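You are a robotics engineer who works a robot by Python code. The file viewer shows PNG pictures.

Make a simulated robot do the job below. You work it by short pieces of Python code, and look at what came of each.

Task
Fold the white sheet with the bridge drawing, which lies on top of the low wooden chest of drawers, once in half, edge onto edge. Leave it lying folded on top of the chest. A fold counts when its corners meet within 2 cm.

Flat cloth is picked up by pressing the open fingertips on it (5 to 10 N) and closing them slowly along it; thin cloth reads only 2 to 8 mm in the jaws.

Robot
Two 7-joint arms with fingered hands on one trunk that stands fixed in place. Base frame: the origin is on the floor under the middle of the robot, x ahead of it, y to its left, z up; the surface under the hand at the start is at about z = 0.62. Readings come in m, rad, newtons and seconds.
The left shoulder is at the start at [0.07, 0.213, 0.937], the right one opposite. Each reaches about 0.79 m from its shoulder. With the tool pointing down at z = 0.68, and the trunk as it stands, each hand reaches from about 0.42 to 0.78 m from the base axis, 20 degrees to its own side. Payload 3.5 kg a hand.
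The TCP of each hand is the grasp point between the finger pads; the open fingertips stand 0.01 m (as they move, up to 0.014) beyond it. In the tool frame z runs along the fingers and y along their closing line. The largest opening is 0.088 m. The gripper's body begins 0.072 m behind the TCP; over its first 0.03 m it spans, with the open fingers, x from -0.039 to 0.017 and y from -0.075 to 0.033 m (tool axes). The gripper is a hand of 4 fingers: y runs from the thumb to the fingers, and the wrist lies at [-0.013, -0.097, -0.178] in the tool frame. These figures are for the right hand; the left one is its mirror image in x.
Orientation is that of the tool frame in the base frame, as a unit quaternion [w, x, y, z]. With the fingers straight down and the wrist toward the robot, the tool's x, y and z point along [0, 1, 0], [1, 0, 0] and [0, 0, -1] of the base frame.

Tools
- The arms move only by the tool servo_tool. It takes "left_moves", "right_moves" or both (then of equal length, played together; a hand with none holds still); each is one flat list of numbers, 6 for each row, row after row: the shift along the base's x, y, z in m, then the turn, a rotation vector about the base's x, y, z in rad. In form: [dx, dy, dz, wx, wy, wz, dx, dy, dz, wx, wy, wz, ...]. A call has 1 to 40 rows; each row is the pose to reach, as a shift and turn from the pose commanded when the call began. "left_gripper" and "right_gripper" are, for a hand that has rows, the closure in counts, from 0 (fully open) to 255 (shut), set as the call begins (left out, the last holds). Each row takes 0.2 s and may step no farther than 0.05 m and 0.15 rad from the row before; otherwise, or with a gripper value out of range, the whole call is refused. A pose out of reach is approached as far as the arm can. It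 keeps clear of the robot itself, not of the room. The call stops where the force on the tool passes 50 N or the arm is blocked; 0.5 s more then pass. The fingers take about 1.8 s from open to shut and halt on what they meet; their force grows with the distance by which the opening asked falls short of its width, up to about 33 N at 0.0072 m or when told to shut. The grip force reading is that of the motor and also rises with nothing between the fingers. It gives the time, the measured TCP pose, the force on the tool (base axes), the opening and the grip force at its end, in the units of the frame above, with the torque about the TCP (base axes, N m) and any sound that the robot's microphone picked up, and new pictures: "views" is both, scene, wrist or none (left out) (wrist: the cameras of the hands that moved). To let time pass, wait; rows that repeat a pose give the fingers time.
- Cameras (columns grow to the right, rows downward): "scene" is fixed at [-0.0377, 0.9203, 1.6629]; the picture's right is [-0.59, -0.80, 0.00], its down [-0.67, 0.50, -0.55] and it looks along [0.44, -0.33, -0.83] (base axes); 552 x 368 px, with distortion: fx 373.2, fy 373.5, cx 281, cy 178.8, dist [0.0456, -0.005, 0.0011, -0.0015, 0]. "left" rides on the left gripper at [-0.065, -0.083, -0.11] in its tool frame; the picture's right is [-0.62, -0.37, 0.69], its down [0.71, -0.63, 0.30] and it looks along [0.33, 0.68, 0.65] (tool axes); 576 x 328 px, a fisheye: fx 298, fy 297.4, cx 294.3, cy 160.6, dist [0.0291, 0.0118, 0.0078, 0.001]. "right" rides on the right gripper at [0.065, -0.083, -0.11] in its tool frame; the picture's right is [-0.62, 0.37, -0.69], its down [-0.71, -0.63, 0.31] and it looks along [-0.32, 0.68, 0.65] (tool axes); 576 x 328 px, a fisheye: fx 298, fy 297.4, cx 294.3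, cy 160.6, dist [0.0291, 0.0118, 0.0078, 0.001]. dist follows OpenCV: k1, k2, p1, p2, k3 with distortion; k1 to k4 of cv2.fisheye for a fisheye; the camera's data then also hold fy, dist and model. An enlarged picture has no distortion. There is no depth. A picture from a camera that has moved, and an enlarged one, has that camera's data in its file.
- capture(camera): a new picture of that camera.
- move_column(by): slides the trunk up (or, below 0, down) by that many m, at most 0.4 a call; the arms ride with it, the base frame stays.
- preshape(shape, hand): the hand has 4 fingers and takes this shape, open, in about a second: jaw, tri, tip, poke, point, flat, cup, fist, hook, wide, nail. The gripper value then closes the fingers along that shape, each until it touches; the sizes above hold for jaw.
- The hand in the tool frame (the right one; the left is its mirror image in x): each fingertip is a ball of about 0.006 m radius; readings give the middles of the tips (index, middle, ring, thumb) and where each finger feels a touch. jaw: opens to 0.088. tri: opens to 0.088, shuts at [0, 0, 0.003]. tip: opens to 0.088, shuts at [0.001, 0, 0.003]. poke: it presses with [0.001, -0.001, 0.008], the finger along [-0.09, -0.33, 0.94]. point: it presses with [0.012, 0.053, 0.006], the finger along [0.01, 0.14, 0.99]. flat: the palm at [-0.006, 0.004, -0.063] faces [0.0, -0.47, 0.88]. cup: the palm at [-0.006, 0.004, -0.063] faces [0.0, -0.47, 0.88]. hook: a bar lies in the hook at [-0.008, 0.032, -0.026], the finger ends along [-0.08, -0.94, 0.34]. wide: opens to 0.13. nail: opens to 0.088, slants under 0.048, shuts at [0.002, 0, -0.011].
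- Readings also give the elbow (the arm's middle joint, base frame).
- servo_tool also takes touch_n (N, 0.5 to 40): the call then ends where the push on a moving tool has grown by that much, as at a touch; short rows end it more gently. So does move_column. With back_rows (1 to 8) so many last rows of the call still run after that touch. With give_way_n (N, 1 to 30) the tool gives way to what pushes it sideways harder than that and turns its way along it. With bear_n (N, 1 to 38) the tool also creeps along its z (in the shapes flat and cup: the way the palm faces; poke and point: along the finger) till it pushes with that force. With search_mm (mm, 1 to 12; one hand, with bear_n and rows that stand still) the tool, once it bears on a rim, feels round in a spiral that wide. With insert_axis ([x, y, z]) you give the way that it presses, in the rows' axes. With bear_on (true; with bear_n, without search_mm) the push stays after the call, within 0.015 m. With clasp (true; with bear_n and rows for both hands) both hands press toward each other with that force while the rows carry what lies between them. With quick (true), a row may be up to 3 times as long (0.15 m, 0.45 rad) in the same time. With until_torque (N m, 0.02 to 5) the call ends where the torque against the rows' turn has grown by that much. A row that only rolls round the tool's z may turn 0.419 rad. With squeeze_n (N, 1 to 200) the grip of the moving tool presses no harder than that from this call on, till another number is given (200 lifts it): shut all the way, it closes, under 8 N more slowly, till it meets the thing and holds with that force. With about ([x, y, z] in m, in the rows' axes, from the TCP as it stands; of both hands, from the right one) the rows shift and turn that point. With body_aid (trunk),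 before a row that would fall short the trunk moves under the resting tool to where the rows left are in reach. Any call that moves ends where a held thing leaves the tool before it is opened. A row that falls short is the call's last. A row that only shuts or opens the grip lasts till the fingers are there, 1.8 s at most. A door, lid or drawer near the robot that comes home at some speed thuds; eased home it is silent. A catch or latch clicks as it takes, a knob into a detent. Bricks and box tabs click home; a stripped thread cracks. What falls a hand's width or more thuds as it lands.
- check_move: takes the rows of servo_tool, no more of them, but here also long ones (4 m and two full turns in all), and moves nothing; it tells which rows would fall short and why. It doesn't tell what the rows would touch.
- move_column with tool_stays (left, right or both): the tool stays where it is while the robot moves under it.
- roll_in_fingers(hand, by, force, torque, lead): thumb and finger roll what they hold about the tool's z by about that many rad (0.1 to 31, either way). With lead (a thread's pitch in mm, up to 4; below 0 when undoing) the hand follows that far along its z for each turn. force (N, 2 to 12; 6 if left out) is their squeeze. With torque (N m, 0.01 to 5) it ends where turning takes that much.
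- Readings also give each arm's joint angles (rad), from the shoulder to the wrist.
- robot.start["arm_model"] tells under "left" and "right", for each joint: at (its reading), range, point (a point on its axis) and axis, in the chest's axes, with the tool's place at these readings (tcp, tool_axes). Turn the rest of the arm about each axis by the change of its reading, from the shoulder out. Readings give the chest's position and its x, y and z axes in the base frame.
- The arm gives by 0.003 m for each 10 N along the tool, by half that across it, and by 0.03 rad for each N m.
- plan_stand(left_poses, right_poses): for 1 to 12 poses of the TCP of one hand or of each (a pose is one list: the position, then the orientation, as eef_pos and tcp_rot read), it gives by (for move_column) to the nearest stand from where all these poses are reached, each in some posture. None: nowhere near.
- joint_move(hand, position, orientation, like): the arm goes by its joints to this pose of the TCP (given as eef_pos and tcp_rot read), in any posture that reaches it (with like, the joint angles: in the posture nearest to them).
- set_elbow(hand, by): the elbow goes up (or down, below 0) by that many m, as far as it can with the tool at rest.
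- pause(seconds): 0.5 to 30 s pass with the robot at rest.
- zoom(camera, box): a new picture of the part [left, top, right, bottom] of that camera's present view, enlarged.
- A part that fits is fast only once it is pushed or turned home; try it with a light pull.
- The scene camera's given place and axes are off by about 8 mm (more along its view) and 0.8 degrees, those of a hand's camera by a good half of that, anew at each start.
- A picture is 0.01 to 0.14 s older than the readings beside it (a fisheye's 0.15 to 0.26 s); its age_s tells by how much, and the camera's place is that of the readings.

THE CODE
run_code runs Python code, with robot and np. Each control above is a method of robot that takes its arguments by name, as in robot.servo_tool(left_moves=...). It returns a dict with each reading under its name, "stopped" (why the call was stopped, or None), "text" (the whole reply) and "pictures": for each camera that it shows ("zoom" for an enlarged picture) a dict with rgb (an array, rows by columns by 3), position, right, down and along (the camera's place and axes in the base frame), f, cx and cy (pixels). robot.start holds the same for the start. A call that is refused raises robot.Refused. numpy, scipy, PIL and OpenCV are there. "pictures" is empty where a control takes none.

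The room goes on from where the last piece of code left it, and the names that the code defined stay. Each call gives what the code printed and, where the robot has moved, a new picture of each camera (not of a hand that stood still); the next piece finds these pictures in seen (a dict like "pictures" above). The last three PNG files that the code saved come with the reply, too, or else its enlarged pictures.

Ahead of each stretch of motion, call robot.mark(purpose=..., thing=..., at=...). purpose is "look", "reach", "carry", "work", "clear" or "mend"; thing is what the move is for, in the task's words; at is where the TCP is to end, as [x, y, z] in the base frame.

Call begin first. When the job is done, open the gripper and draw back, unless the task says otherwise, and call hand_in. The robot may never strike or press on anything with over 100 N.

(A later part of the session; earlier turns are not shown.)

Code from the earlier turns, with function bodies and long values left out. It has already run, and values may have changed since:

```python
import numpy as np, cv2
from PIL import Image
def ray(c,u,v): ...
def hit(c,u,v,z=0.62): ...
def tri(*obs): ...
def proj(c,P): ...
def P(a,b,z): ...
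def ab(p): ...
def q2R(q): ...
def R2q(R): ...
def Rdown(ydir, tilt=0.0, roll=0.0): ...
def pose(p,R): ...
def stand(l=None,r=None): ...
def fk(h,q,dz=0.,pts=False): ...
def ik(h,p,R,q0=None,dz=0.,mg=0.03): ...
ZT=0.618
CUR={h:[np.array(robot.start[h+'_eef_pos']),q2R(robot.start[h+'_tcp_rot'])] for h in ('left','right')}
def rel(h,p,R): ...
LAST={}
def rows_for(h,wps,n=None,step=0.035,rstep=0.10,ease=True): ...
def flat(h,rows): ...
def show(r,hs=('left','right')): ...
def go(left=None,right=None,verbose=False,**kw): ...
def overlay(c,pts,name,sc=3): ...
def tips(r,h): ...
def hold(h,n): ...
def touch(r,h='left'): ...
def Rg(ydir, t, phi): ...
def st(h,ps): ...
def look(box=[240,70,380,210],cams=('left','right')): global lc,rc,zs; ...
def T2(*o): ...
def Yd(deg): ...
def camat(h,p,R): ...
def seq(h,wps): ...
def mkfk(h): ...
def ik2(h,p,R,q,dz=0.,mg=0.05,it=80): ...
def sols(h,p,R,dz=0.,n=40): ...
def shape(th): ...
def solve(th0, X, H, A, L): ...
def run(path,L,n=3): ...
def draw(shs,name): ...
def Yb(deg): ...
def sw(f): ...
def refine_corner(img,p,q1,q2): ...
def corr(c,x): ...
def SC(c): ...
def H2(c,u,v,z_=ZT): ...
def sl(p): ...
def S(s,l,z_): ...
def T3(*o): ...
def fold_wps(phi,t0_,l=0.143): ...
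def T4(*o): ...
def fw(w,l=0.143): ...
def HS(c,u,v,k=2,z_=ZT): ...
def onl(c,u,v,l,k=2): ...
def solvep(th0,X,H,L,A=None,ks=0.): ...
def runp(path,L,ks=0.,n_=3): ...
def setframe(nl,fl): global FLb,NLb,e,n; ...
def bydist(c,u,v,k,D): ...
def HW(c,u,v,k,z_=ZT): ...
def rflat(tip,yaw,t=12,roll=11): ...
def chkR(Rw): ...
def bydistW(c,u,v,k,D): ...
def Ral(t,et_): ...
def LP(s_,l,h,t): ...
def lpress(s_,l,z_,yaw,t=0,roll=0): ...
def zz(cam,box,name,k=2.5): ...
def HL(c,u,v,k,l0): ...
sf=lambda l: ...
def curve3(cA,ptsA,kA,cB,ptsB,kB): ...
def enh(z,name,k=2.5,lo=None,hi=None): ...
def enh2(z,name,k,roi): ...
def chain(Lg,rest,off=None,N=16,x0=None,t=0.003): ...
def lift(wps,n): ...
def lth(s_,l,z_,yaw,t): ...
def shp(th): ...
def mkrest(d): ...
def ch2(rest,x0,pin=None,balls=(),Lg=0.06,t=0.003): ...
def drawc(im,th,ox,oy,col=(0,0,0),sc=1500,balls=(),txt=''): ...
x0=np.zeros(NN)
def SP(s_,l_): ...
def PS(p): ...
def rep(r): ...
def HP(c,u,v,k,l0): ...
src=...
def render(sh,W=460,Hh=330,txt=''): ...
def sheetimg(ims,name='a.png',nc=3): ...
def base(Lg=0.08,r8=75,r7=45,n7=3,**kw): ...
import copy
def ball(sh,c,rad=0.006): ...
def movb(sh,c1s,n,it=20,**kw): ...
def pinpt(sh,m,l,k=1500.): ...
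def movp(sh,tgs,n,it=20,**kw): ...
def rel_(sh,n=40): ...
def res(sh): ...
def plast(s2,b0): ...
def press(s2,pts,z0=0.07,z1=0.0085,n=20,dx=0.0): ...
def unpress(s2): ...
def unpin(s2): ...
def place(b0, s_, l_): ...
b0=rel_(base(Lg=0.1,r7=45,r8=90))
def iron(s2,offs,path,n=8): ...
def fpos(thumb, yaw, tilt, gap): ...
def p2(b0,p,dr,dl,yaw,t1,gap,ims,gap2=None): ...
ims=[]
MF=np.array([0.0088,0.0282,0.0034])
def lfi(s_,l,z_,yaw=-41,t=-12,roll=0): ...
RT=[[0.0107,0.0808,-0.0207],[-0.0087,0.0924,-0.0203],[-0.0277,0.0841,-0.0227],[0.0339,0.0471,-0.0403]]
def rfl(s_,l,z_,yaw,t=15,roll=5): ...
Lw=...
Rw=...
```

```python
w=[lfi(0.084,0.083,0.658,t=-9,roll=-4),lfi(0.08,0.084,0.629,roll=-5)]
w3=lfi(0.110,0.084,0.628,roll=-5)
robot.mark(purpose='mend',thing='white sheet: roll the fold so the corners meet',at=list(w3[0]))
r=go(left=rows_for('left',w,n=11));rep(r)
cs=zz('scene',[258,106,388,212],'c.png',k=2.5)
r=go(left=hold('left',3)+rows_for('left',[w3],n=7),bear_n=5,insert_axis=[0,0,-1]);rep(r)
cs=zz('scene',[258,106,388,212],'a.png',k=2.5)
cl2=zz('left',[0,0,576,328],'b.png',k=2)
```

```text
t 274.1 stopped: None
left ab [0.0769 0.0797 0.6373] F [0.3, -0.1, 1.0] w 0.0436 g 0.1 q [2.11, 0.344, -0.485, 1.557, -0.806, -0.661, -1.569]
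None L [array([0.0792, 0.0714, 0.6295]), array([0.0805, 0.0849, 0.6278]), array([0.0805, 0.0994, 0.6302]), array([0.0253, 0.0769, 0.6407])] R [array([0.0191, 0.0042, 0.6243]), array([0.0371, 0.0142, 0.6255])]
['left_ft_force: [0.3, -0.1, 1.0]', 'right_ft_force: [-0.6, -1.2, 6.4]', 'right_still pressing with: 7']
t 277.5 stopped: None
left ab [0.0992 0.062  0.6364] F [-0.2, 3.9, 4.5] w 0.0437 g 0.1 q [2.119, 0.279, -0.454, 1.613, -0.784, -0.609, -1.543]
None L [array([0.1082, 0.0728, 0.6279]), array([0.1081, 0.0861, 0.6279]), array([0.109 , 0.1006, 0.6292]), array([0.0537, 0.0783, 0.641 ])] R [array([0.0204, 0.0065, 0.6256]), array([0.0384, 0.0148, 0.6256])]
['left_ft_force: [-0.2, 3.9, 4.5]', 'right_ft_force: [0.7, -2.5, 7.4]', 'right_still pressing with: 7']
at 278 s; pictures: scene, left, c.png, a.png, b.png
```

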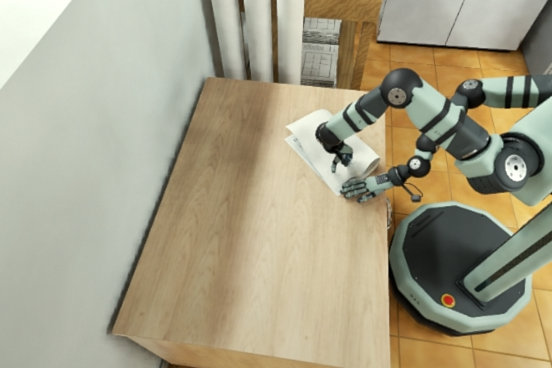

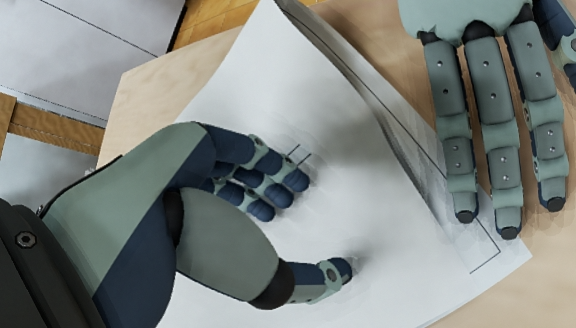

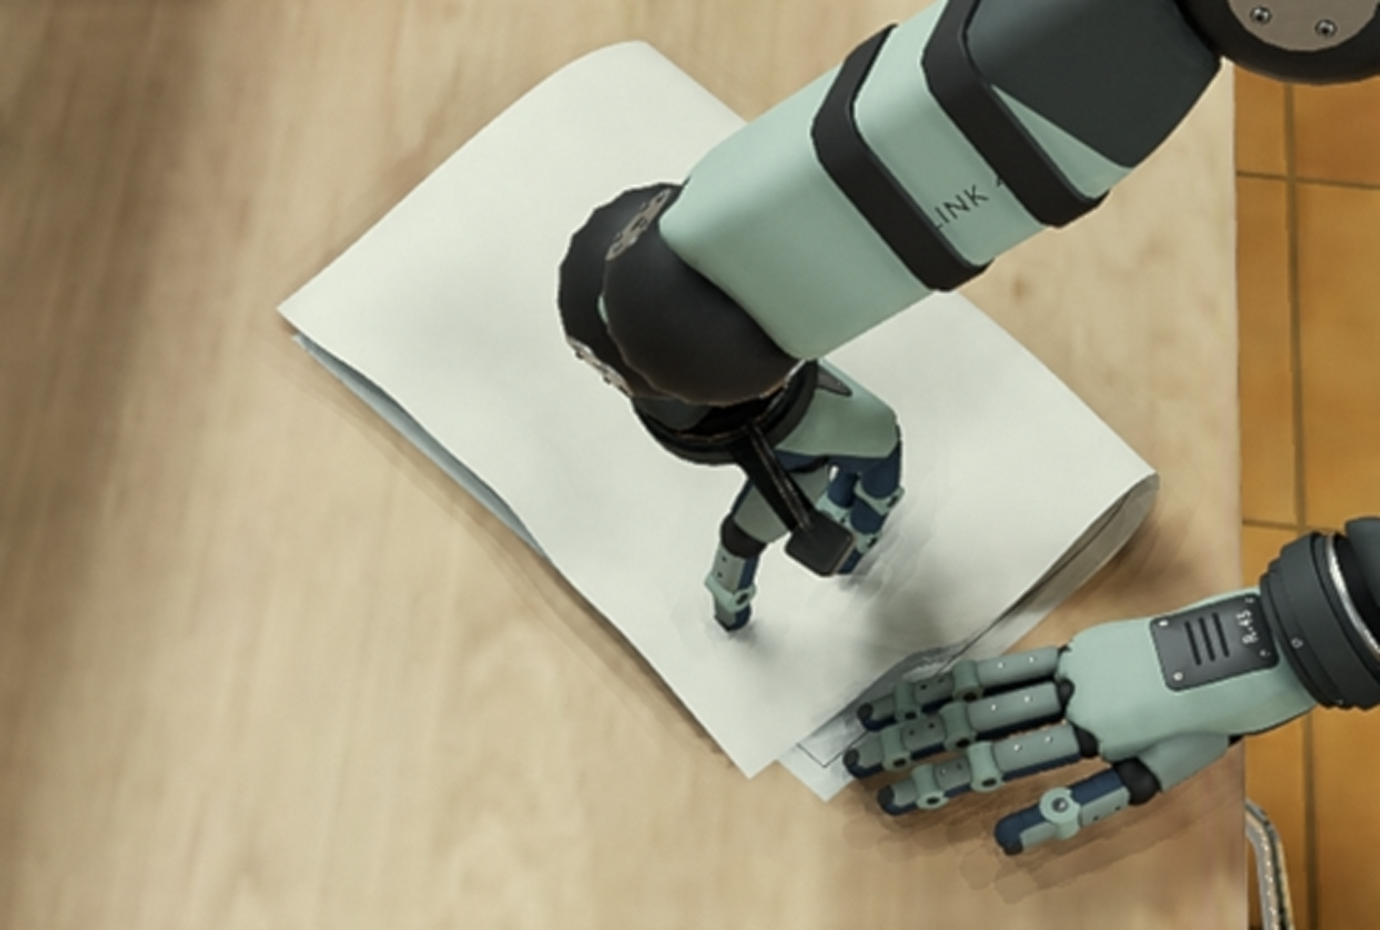

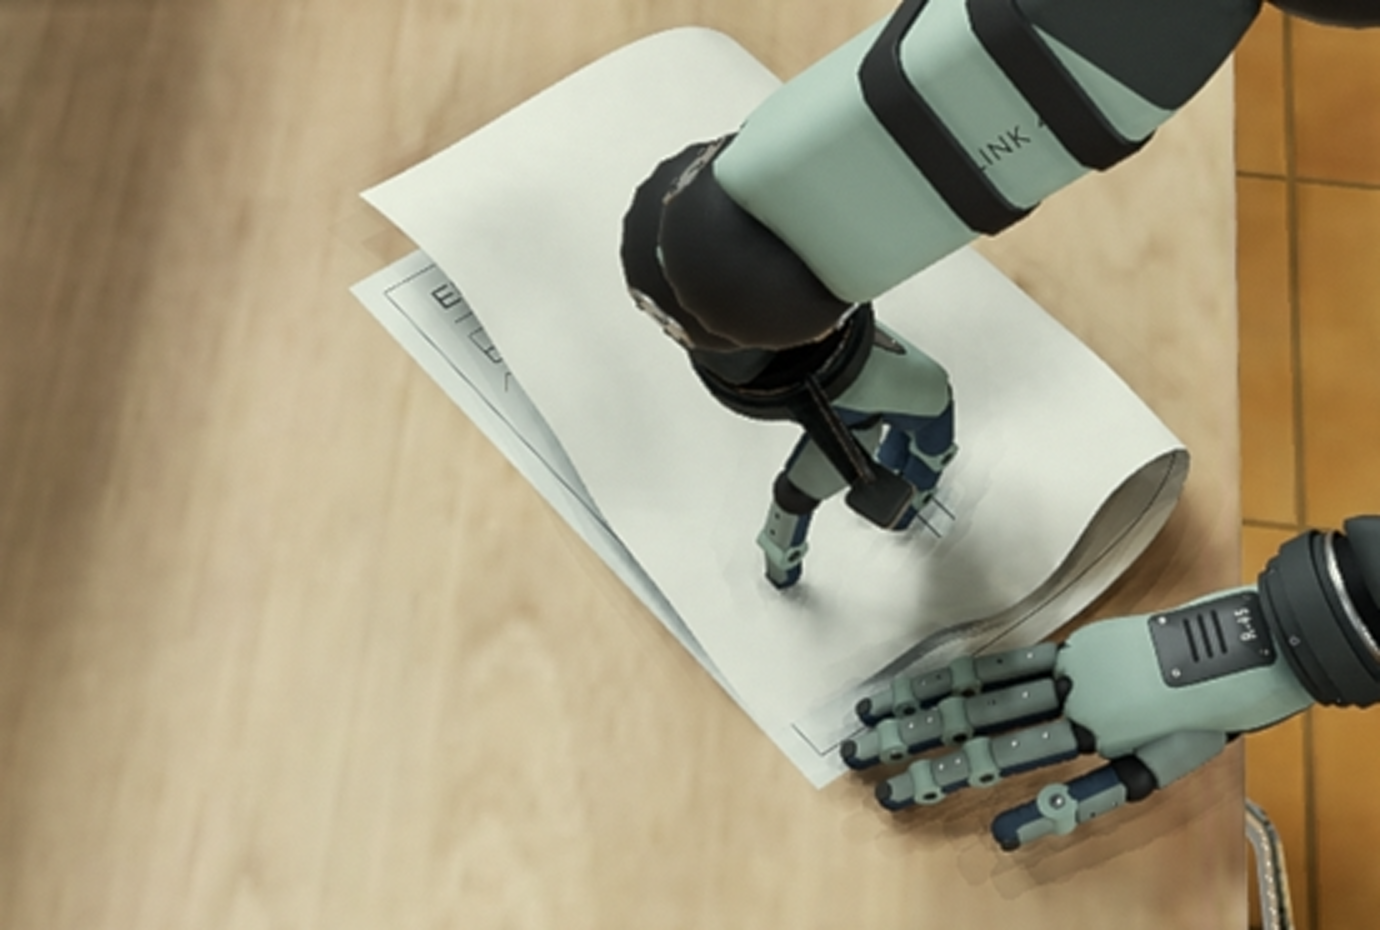

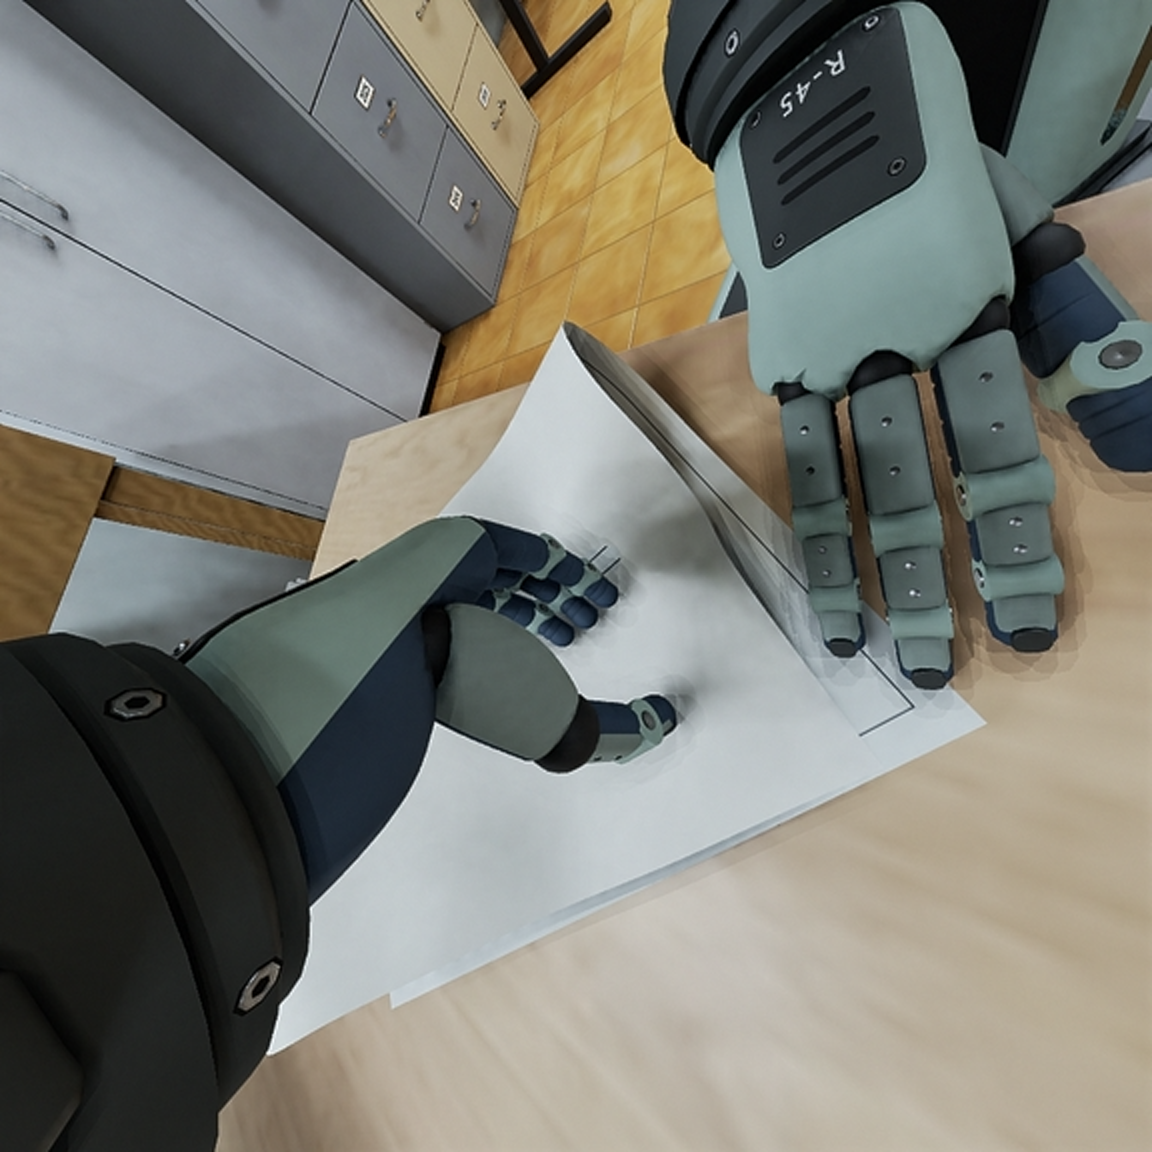

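```python
A_=PS(HS(SC(cs),818,790,2.5));B_=PS(HS(SC(cs),349,289,2.5));print('lower near',A_,'far',B_,np.degrees(np.arctan2(B_[0]-A_[0],B_[1]-A_[1])))
print('L cam near',PS(HS(cl2,987,723,2)),'far',PS(HS(cl2,391,1008,2)))
print('flap far',PS(T4((SC(cs),359,194,2.5),(cl2,270,1055,2))[0]),T4((SC(cs),359,194,2.5),(cl2,270,1055,2))[1])
print('nose',PS(T4((SC(cs),1185,450,2.5),(cl2,567,321,2))[0]))
cl=zz('left',[400,170,560,328],'b.png',k=2)
cl3=zz('left',[230,0,420,200],'c.png',k=2)
cs2=zz('scene',[325,140,385,200],'a.png',k=2.5)
r=robot.pause(seconds=0.5);rep(r)
```

```text
lower near [0.0014 0.0038 0.618 ] far [0.0314 0.2986 0.618 ] 5.810639393599138
L cam near [-0.003   0.0089  0.618 ] far [0.0282 0.3069 0.618 ]
flap far [0.0389 0.3009 0.6697] [0.0007, 0.0007]
nose [ 0.187  -0.0009  0.6688]
None L [array([0.1088, 0.0706, 0.6274]), array([0.1089, 0.0856, 0.627 ]), array([0.1098, 0.0994, 0.6288]), array([0.0546, 0.077 , 0.6406])] R [array([0.0197, 0.0073, 0.626 ]), array([0.0383, 0.015 , 0.6286])]
['left_ft_force: [-1.7, 2.0, 5.6]', 'left_mean force: [-1.71, 2.69, 6.14]', 'right_ft_force: [2.0, -3.2, 7.0]', 'right_mean force: [1.81, -1.8, 6.38]', 'right_still pressing with: 7']
at 279 s; pictures: scene, b.png, c.png, a.png
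```

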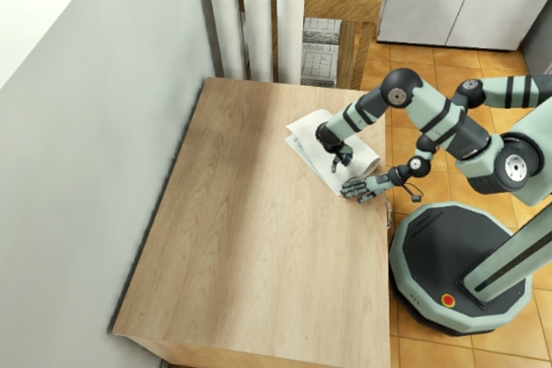

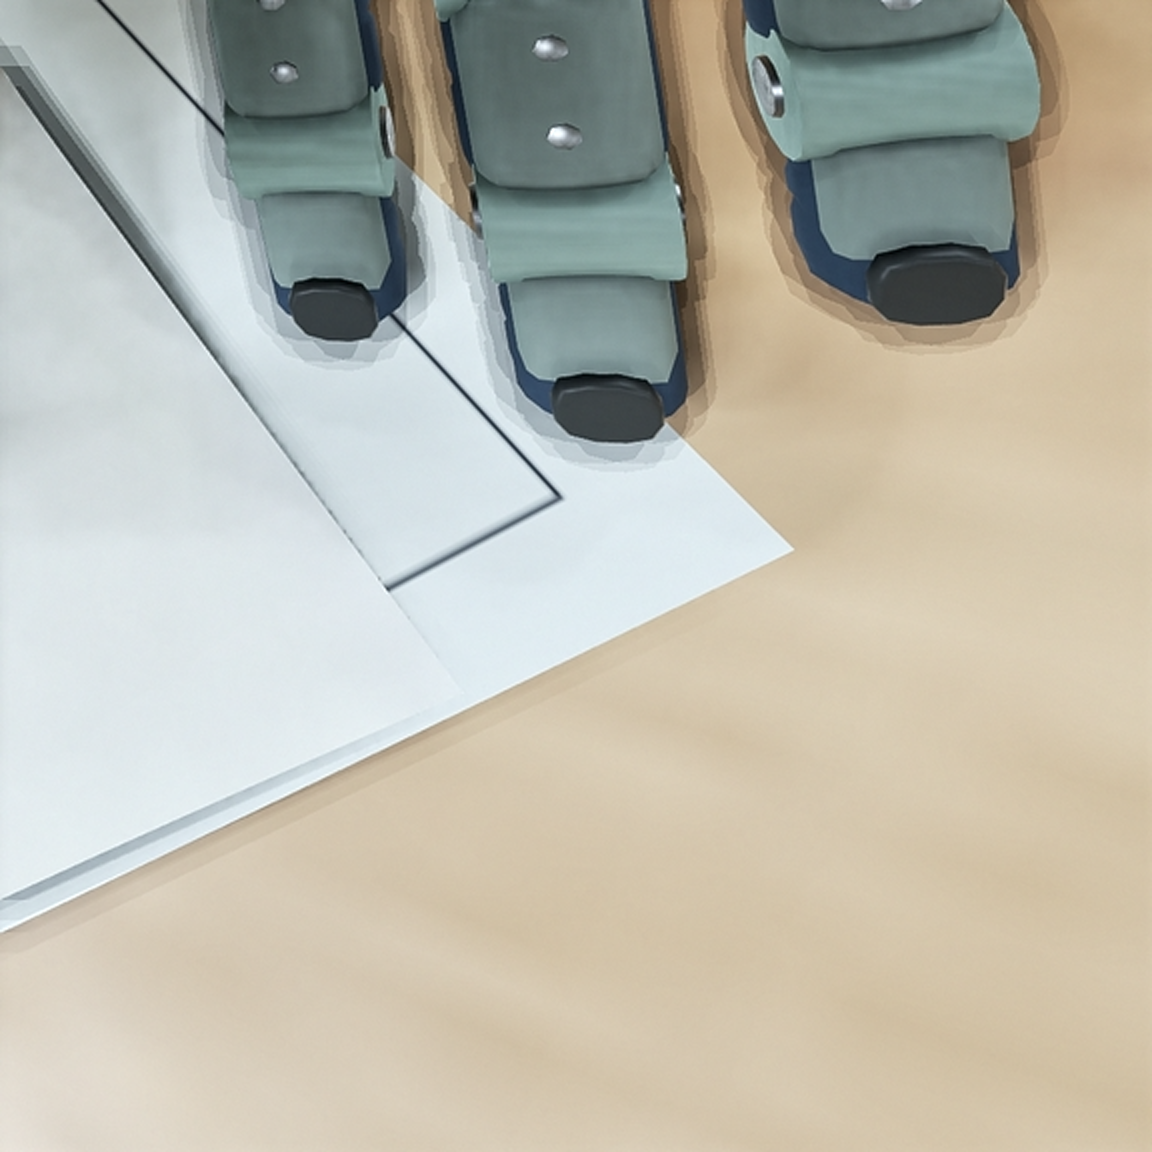

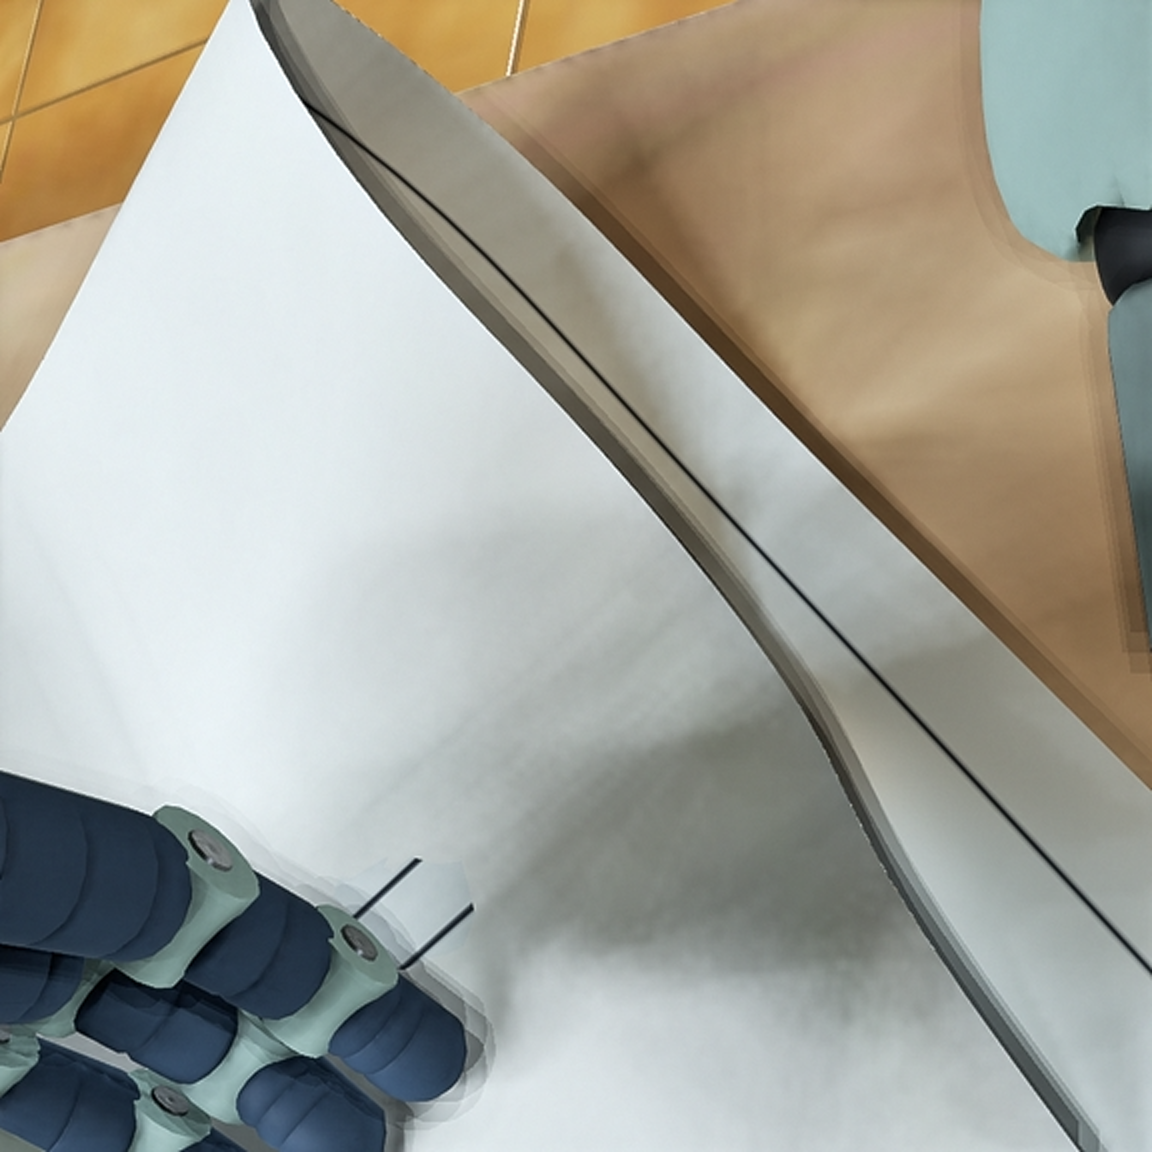

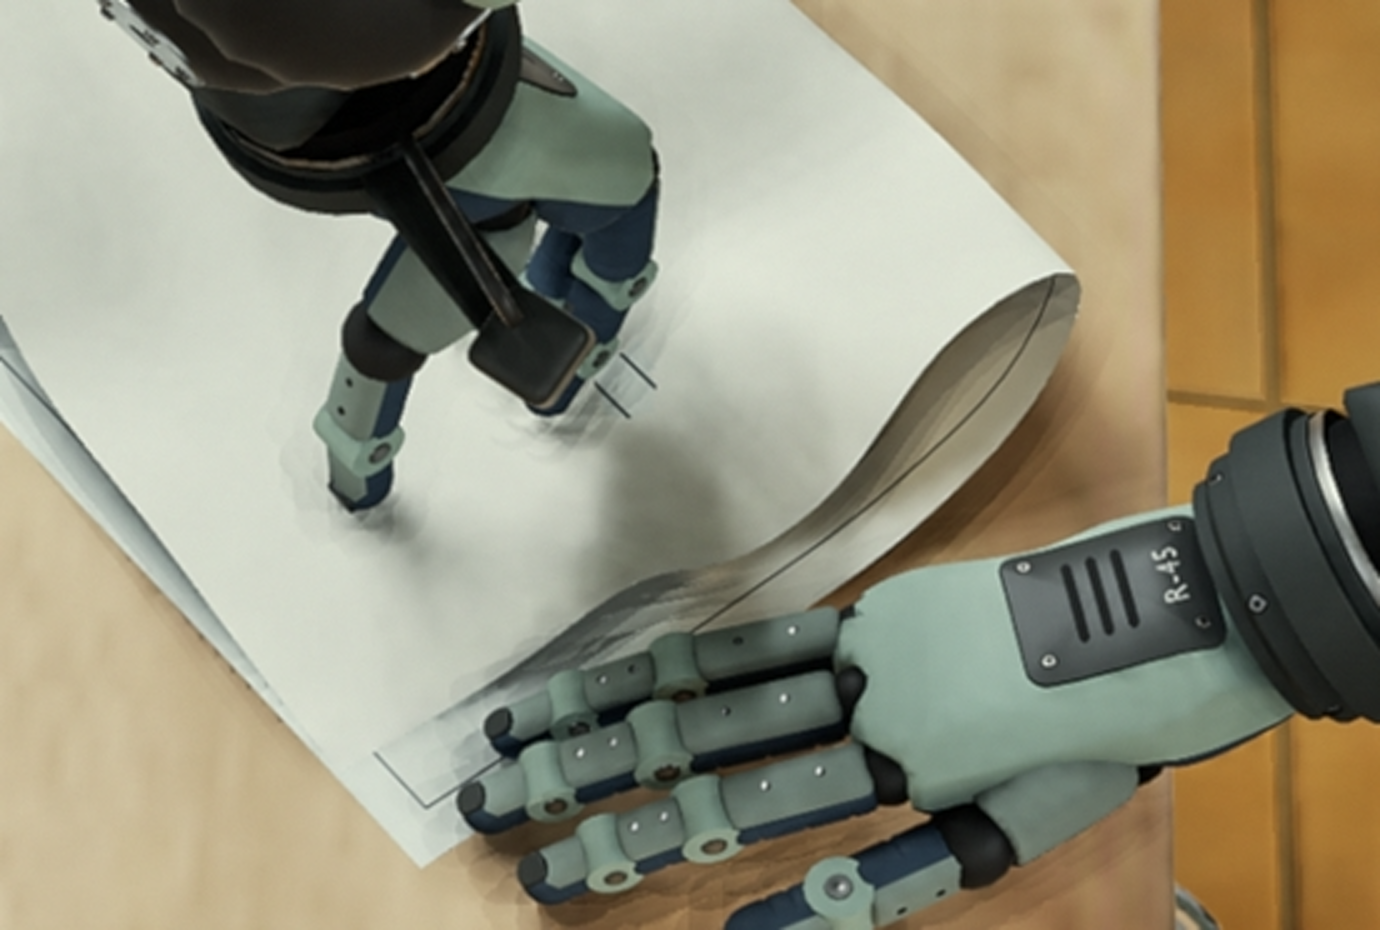

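```python
cl4=zz('left',[215,0,545,300],'b.png',k=2.2)
print(cl4['rgb'].shape)
cl5=zz('left',[240,0,360,110],'c.png',k=2)
cs3=zz('scene',[352,146,378,176],'a.png',k=2.5)
```

```text
(576, 576, 3)
at 279 s; pictures: b.png, c.png, a.png
```

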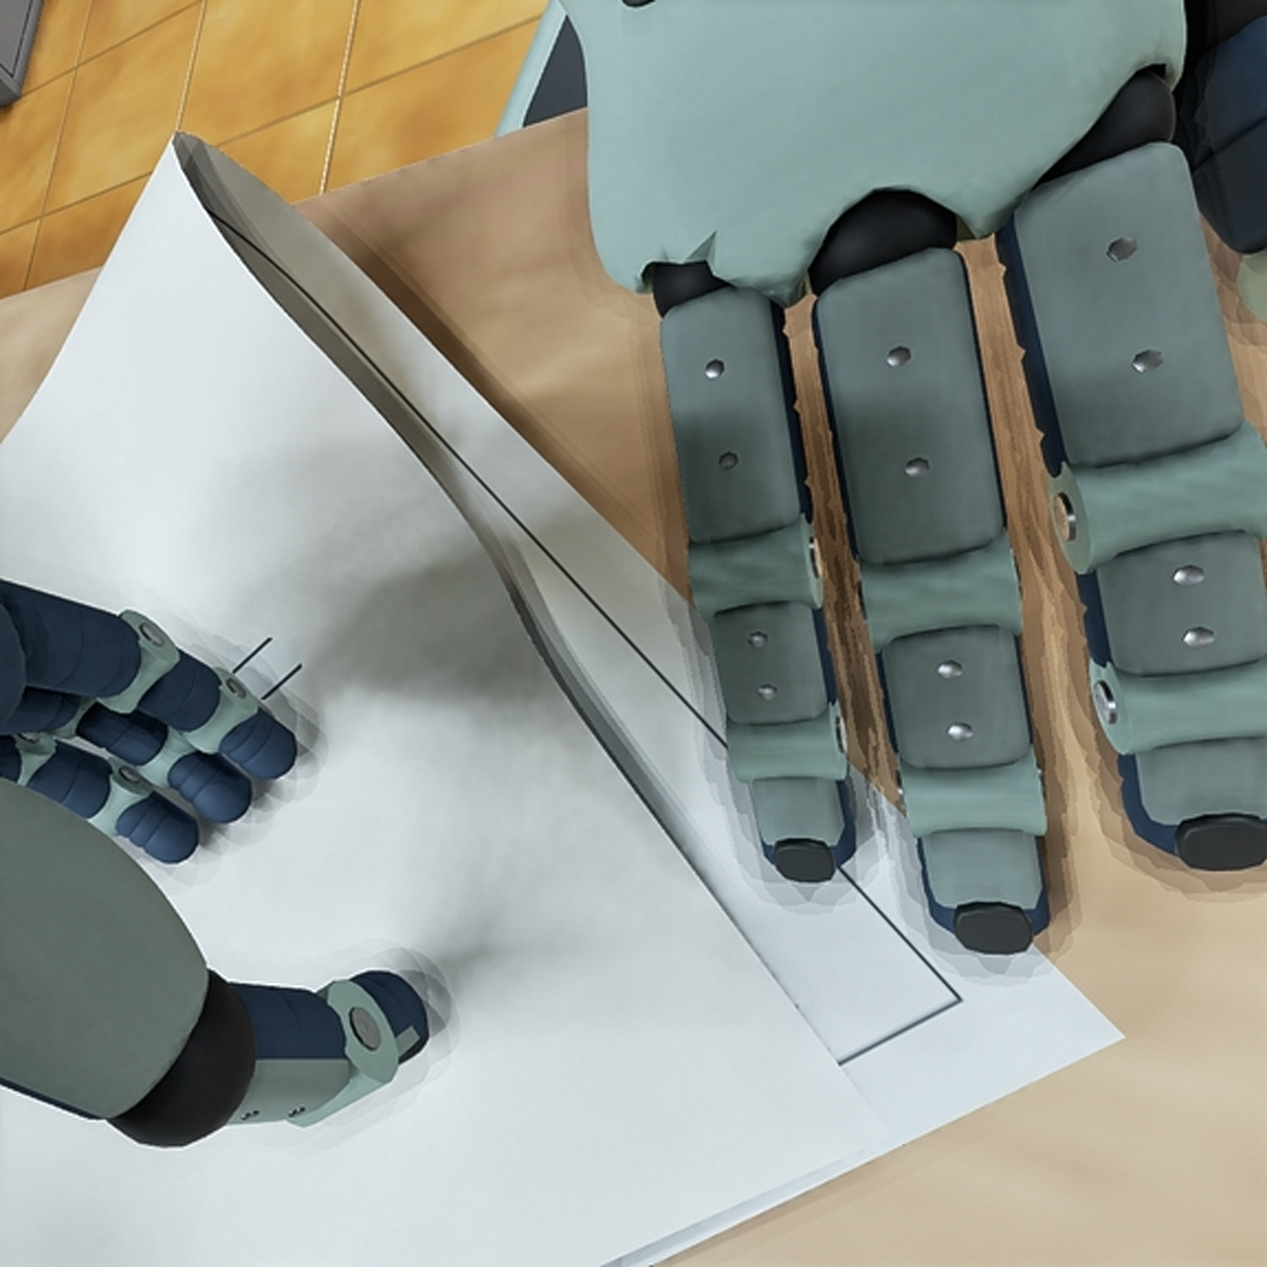

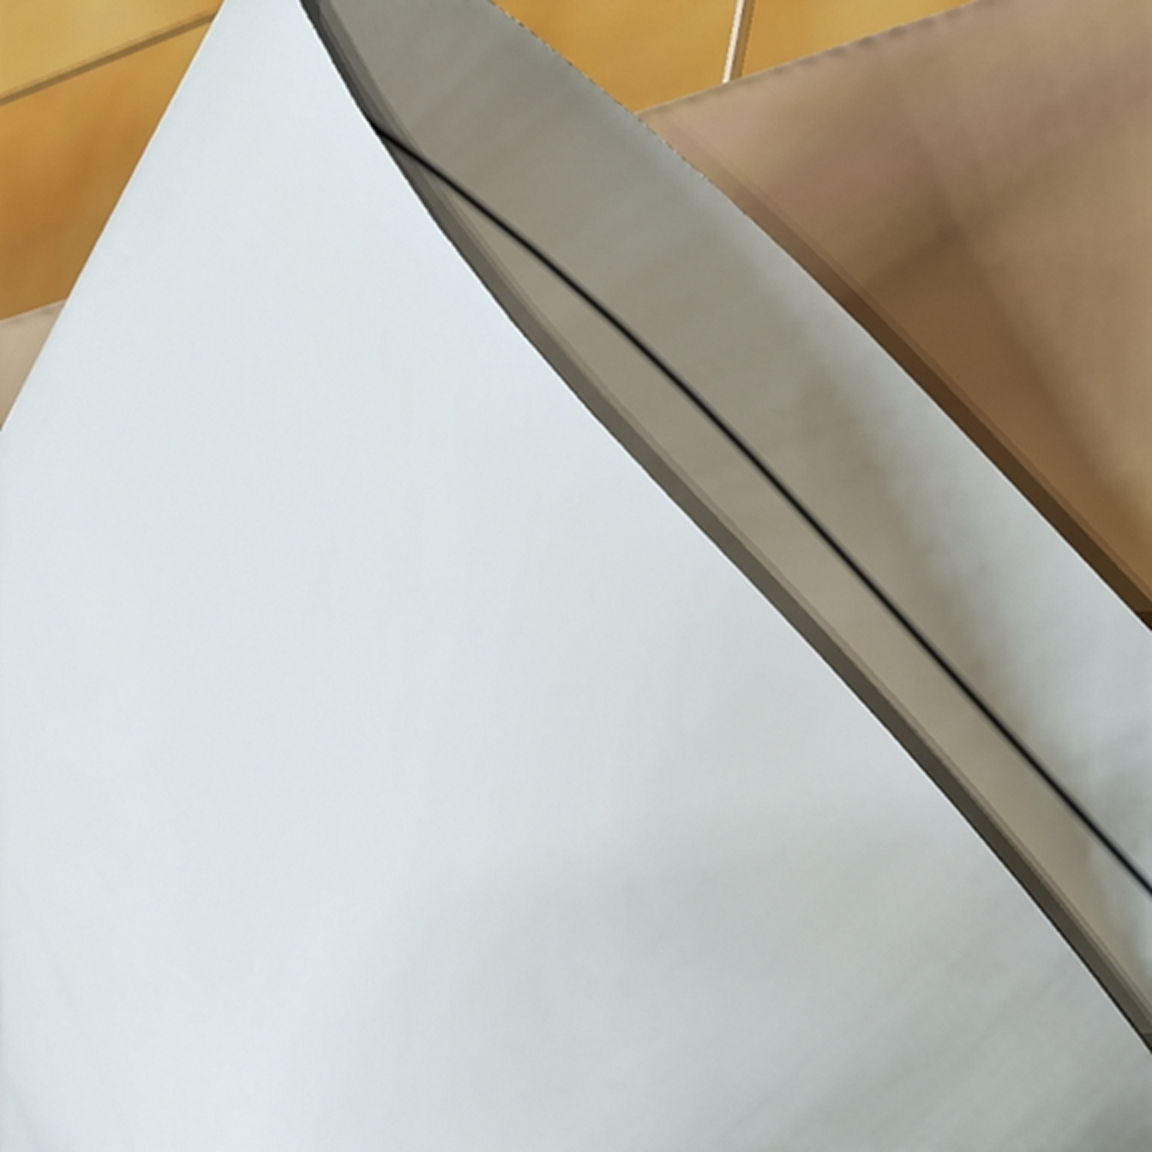

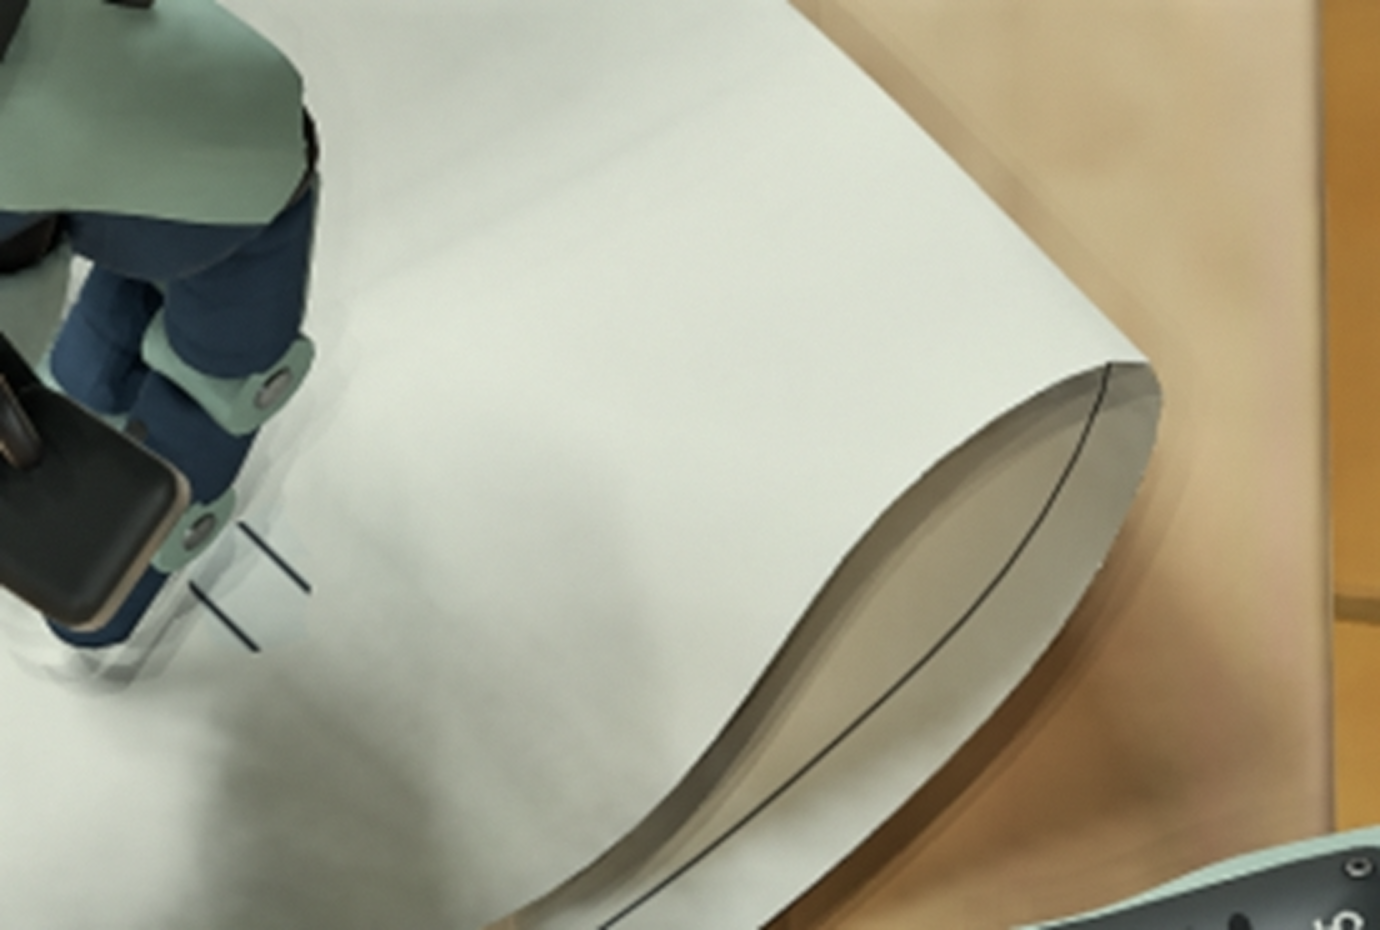

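```python
def c3(cA,ptsA,kA,cB,ptsB,kB):
    ptsB=np.array(ptsB,float);t=np.linspace(0,len(ptsB)-1,300)
    PB=np.c_[np.interp(t,range(len(ptsB)),ptsB[:,0]),np.interp(t,range(len(ptsB)),ptsB[:,1])]
    out=[]
    for p in ptsA:
        best=min(((T4((cA,*p,kA),(cB,*q,kB))) for q in PB),key=lambda x:np.sum(np.abs(x[1])))
        out.append(PS(best[0]));print(p,out[-1],best[1])
    return np.array(out)
C2=SC(cs2);C3=SC(cs3)
lowL=[(1125,1038),(1040,950),(870,780),(680,595),(520,435),(400,308),(330,235),(270,188),(215,148),(190,134),(178,131)]
flapL=[(178,131),(173,140),(180,170),(205,210),(260,283),(330,362),(400,440),(470,525),(505,585),(545,665),(600,745),(690,865),(800,1010),(890,1140)]
print(PS(T4((C2,422,868,2.5),(cl4,1125,1038,2.2))[0]),T4((C2,422,868,2.5),(cl4,1125,1038,2.2))[1])
lo3=c3(C3,[(765,928),(870,835),(960,750),(1040,660),(1100,570),(1140,490),(1160,420),(1160,385),(1148,362)],2.5,cl4,lowL,2.2)
fl3=c3(C3,[(1110,362),(1050,385),(990,422),(920,475),(850,550),(790,635),(720,730),(650,812),(580,872),(490,925)],2.5,cl4,flapL,2.2)
fl3b=c3(C2,[(720,562),(660,575),(610,600),(560,635),(500,680),(420,725),(345,778)],2.5,cl4,flapL,2.2)
im=np.full((400,1300,3),255,np.uint8)
for P_,col in ((lo3,(255,0,0)),(fl3,(0,0,255)),(fl3b,(0,140,0))):
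    for p in P_: cv2.circle(im,(int(50+p[0]*5000),int(350-(p[2]-0.618)*5000)),4,col,-1)
cv2.line(im,(0,350),(1300,350),(0,0,0),1);Image.fromarray(im).save('a.png')
```

```text
[-0.001   0.006   0.6197] [0.0038, 0.0038]
(765, 928) [ 0.1385 -0.0062  0.6113] [0.0001, 0.0001]
(870, 835) [ 0.1527 -0.0075  0.6171] [0.0001, 0.0001]
(960, 750) [ 0.1647 -0.0085  0.6229] [0.0, 0.0]
(1040, 660) [ 0.1749 -0.009   0.6309] [0.0, 0.0]
(1100, 570) [ 0.1833 -0.0081  0.6389] [0.0001, 0.0001]
(1140, 490) [ 0.189  -0.0067  0.647 ] [0.0001, 0.0001]
(1160, 420) [ 0.1917 -0.0048  0.6553] [0.0001, 0.0001]
(1160, 385) [ 0.1915 -0.0035  0.6606] [0.0, 0.0]
(1148, 362) [ 0.1896 -0.0022  0.6651] [0.0, 0.0]
(1110, 362) [0.1944 0.0042 0.6544] [0.0, 0.0]
(1050, 385) [0.1854 0.0056 0.6569] [0.0, 0.0]
(990, 422) [0.1771 0.0069 0.6564] [0.0001, 0.0001]
(920, 475) [0.1685 0.0084 0.653 ] [0.0001, 0.0001]
(850, 550) [0.161  0.0097 0.6447] [0.0, 0.0]
(790, 635) [0.155  0.0103 0.6341] [0.0002, 0.0002]
(720, 730) [0.1481 0.0112 0.6213] [0.0001, 0.0001]
(650, 812) [0.14   0.0121 0.6125] [0.0, 0.0]
(580, 872) [0.1311 0.0134 0.6077] [0.0002, 0.0002]
(490, 925) [0.1181 0.0149 0.6087] [0.0001, 0.0001]
(720, 562) [0.1105 0.0164 0.6118] [0.0, 0.0]
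(660, 575) [0.0935 0.0202 0.6192] [0.0001, 0.0001]
(610, 600) [0.0826 0.0242 0.6157] [0.0001, 0.0001]
(560, 635) [0.0715 0.0271 0.6099] [0.0002, 0.0002]
(500, 680) [0.0571 0.0301 0.6031] [0.0002, 0.0002]
(420, 725) [0.0342 0.0329 0.6055] [0.0001, 0.0001]
(345, 778) [0.0153 0.0362 0.6001] [0.0001, 0.0001]
at 279 s; pictures: a.png
```

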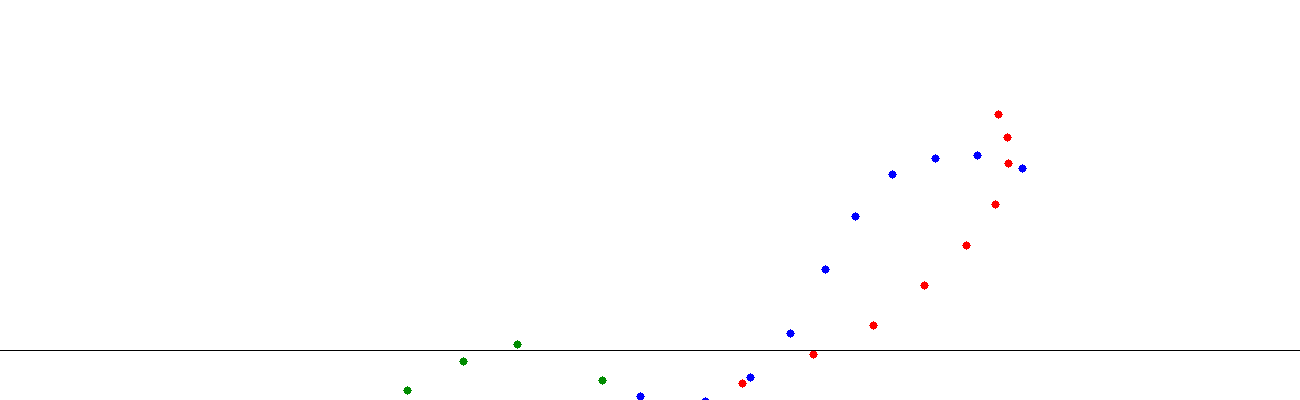

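```python
def tie(c,u,v,k,cref,ur,vr,kr):
    a=hit(c,(u+0.5)/k-0.5,(v+0.5)/k-0.5,ZT);b=hit(cref,(ur+0.5)/kr-0.5,(vr+0.5)/kr-0.5,ZT);return np.array(b)-np.array(a)
def shc(c,d):
    c=dict(c);c['position']=np.array(c['position'])+d;return c
dL=tie(cl4,1125,1038,2.2,C2,422,868,2.5);print(dL)
L4=shc(cl4,dL)
import io,contextlib
with contextlib.redirect_stdout(io.StringIO()):
    lo3=c3(C3,[(765,928),(870,835),(960,750),(1040,660),(1100,570),(1140,490),(1160,420),(1160,385),(1148,362)],2.5,L4,lowL,2.2)
    fl3=c3(C3,[(1110,362),(1050,385),(990,422),(920,475),(850,550),(790,635),(720,730),(650,812),(580,872),(490,925)],2.5,L4,flapL,2.2)
    fl3b=c3(C2,[(720,562),(660,575),(610,600),(560,635),(500,680),(420,725),(345,778)],2.5,L4,flapL,2.2)
allp=np.vstack([[PS(HS(C2,422,868,2.5))],lo3,fl3,fl3b]);sarc=np.r_[0,np.cumsum(np.linalg.norm(np.diff(allp,axis=0),axis=1))]
for p,a_ in zip(allp,sarc): print(p,round(a_,3))
im=np.full((400,1300,3),255,np.uint8)
for P_,col in ((lo3,(255,0,0)),(fl3,(0,0,255)),(fl3b,(0,140,0))):
    for p in P_: cv2.circle(im,(int(50+p[0]*5000),int(350-(p[2]-0.618)*5000)),4,col,-1)
cv2.line(im,(0,350),(1300,350),(0,0,0),1);Image.fromarray(im).save('a.png')
```

```text
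[-0.0053 -0.0055 -0.    ]
[0.0018 0.0033 0.618 ] 0.0
[ 0.1316 -0.0096  0.6217] 0.13
[ 0.1457 -0.0109  0.6275] 0.146
[ 0.1576 -0.0119  0.6334] 0.159
[ 0.1677 -0.0123  0.641 ] 0.172
[ 0.1758 -0.0116  0.6493] 0.183
[ 0.1816 -0.0101  0.657 ] 0.193
[ 0.1843 -0.0083  0.6654] 0.202
[ 0.1843 -0.0068  0.6703] 0.207
[ 0.1828 -0.0054  0.6741] 0.212
[ 0.1841 -0.0007  0.6684] 0.219
[0.1751 0.0007 0.671 ] 0.229
[0.1674 0.0022 0.6699] 0.236
[0.1593 0.0038 0.6658] 0.246
[0.1516 0.005  0.6583] 0.257
[0.1461 0.0057 0.647 ] 0.269
[0.1391 0.0065 0.6349] 0.283
[0.1313 0.0075 0.6258] 0.295
[0.1225 0.0088 0.6211] 0.305
[0.1107 0.0109 0.6203] 0.317
[0.1035 0.0124 0.6232] 0.325
[0.0873 0.0165 0.6295] 0.343
[0.0751 0.0197 0.6282] 0.356
[0.0629 0.0222 0.6241] 0.369
[0.0486 0.0249 0.6178] 0.385
[0.0264 0.0278 0.6195] 0.407
[0.0091 0.0318 0.6117] 0.426
at 279 s; pictures: a.png
```

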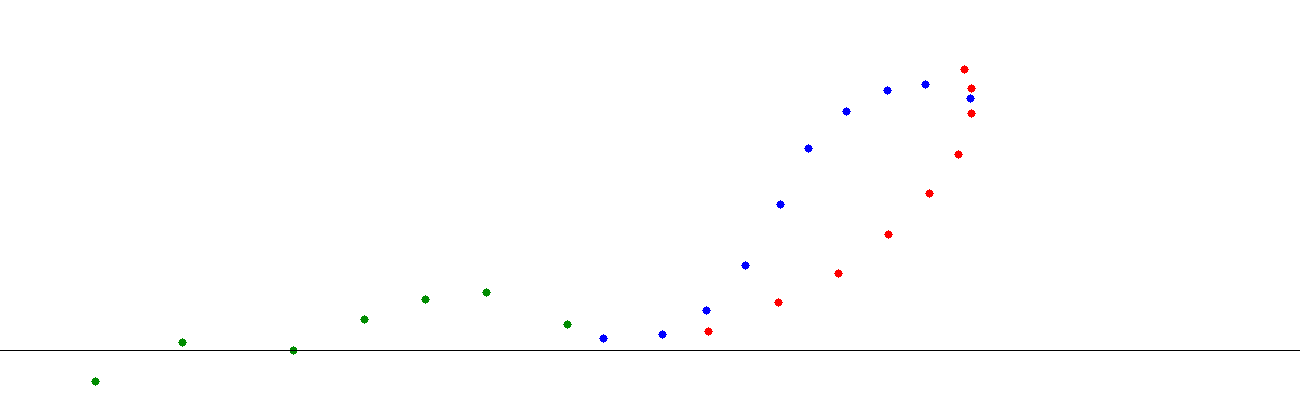

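```python
src2=src.replace("out.append((s.H,G,th-s.th0,s.kb))","""dth=th-s.th0
        if getattr(s,'law',0): out.append((s.H,G*np.cos(dth/2)[:,None,None] if grad else None,2*np.sin(dth/2),s.kb))
        else: out.append((s.H,G,dth,s.kb))""")
exec(src2)
def base(Lg=0.08,r8=75,r7=45,n7=3,law=0,**kw):
    sh=Sheet(Lg=Lg,**kw);sh.law=law;x_,z_=shp(ch2(mkrest({8:75}),x0,Lg=0.075)[1]);sh.init2d(x_,np.maximum(z_,0))
    sh.th0[sh.row(8)]=np.radians(r8);sh.th0[sh.row(7,0,n7)]=np.radians(r7);mu=sh.mu;sh.mu=0.02
    sh.settle(25,prox=0.005,plastic=False);sh.mu=mu;return sh
def SPn(p,org,ang):
    a=np.radians(ang);d=np.array(p[:2])-org;return np.array([d[0]*np.cos(a)-d[1]*np.sin(a),d[0]*np.sin(a)+d[1]*np.cos(a)])
F0=[SPn(p,[0.0007,-0.0019],-0.95) for p in [(0.0792,0.0714),(0.0805,0.0994)]]
F1=[SPn(p,[0.0014,0.0038],5.8) for p in [(0.1088,0.0706),(0.1098,0.0994)]]
print(F0,F1)
ims=[]
def nose(s2): return np.round(s2.X[s2.ix(8,0)]*1000).astype(int)
for kw in [dict(Lg=0.1,r7=45,r8=90),dict(Lg=0.08,r7=0,r8=70),dict(Lg=0.085,r7=0,r8=60,law=1),dict(Lg=0.1,r7=0,r8=75,law=1)]:
    b1=rel_(base(**kw));s2=copy.deepcopy(b1);s2.mu=0.05;s2.pins=[place(s2,*p) for p in F0];s2.fix=[s2.ix(0,0),s2.ix(1,0),s2.ix(1,1),s2.ix(0,6)]
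    ims.append(render(s2,txt=str(kw)+'\n'+res(s2)+str(nose(s2))))
    movp(s2,[[p[0],p[1],0.003] for p in F0],8);s2.settle(6,prox=0.005);ims.append(render(s2,txt=res(s2)+str(nose(s2))))
    movp(s2,[[p[0],p[1],0.003] for p in F1],12);s2.settle(10,prox=0.005);ims.append(render(s2,txt=res(s2)+str(nose(s2))))
sheetimg(ims)
```

```text
[array([0.0797, 0.072 ]), array([0.0815, 0.1   ])] [array([0.1001, 0.0773]), array([0.0982, 0.1061])]
at 279 s; pictures: a.png
```

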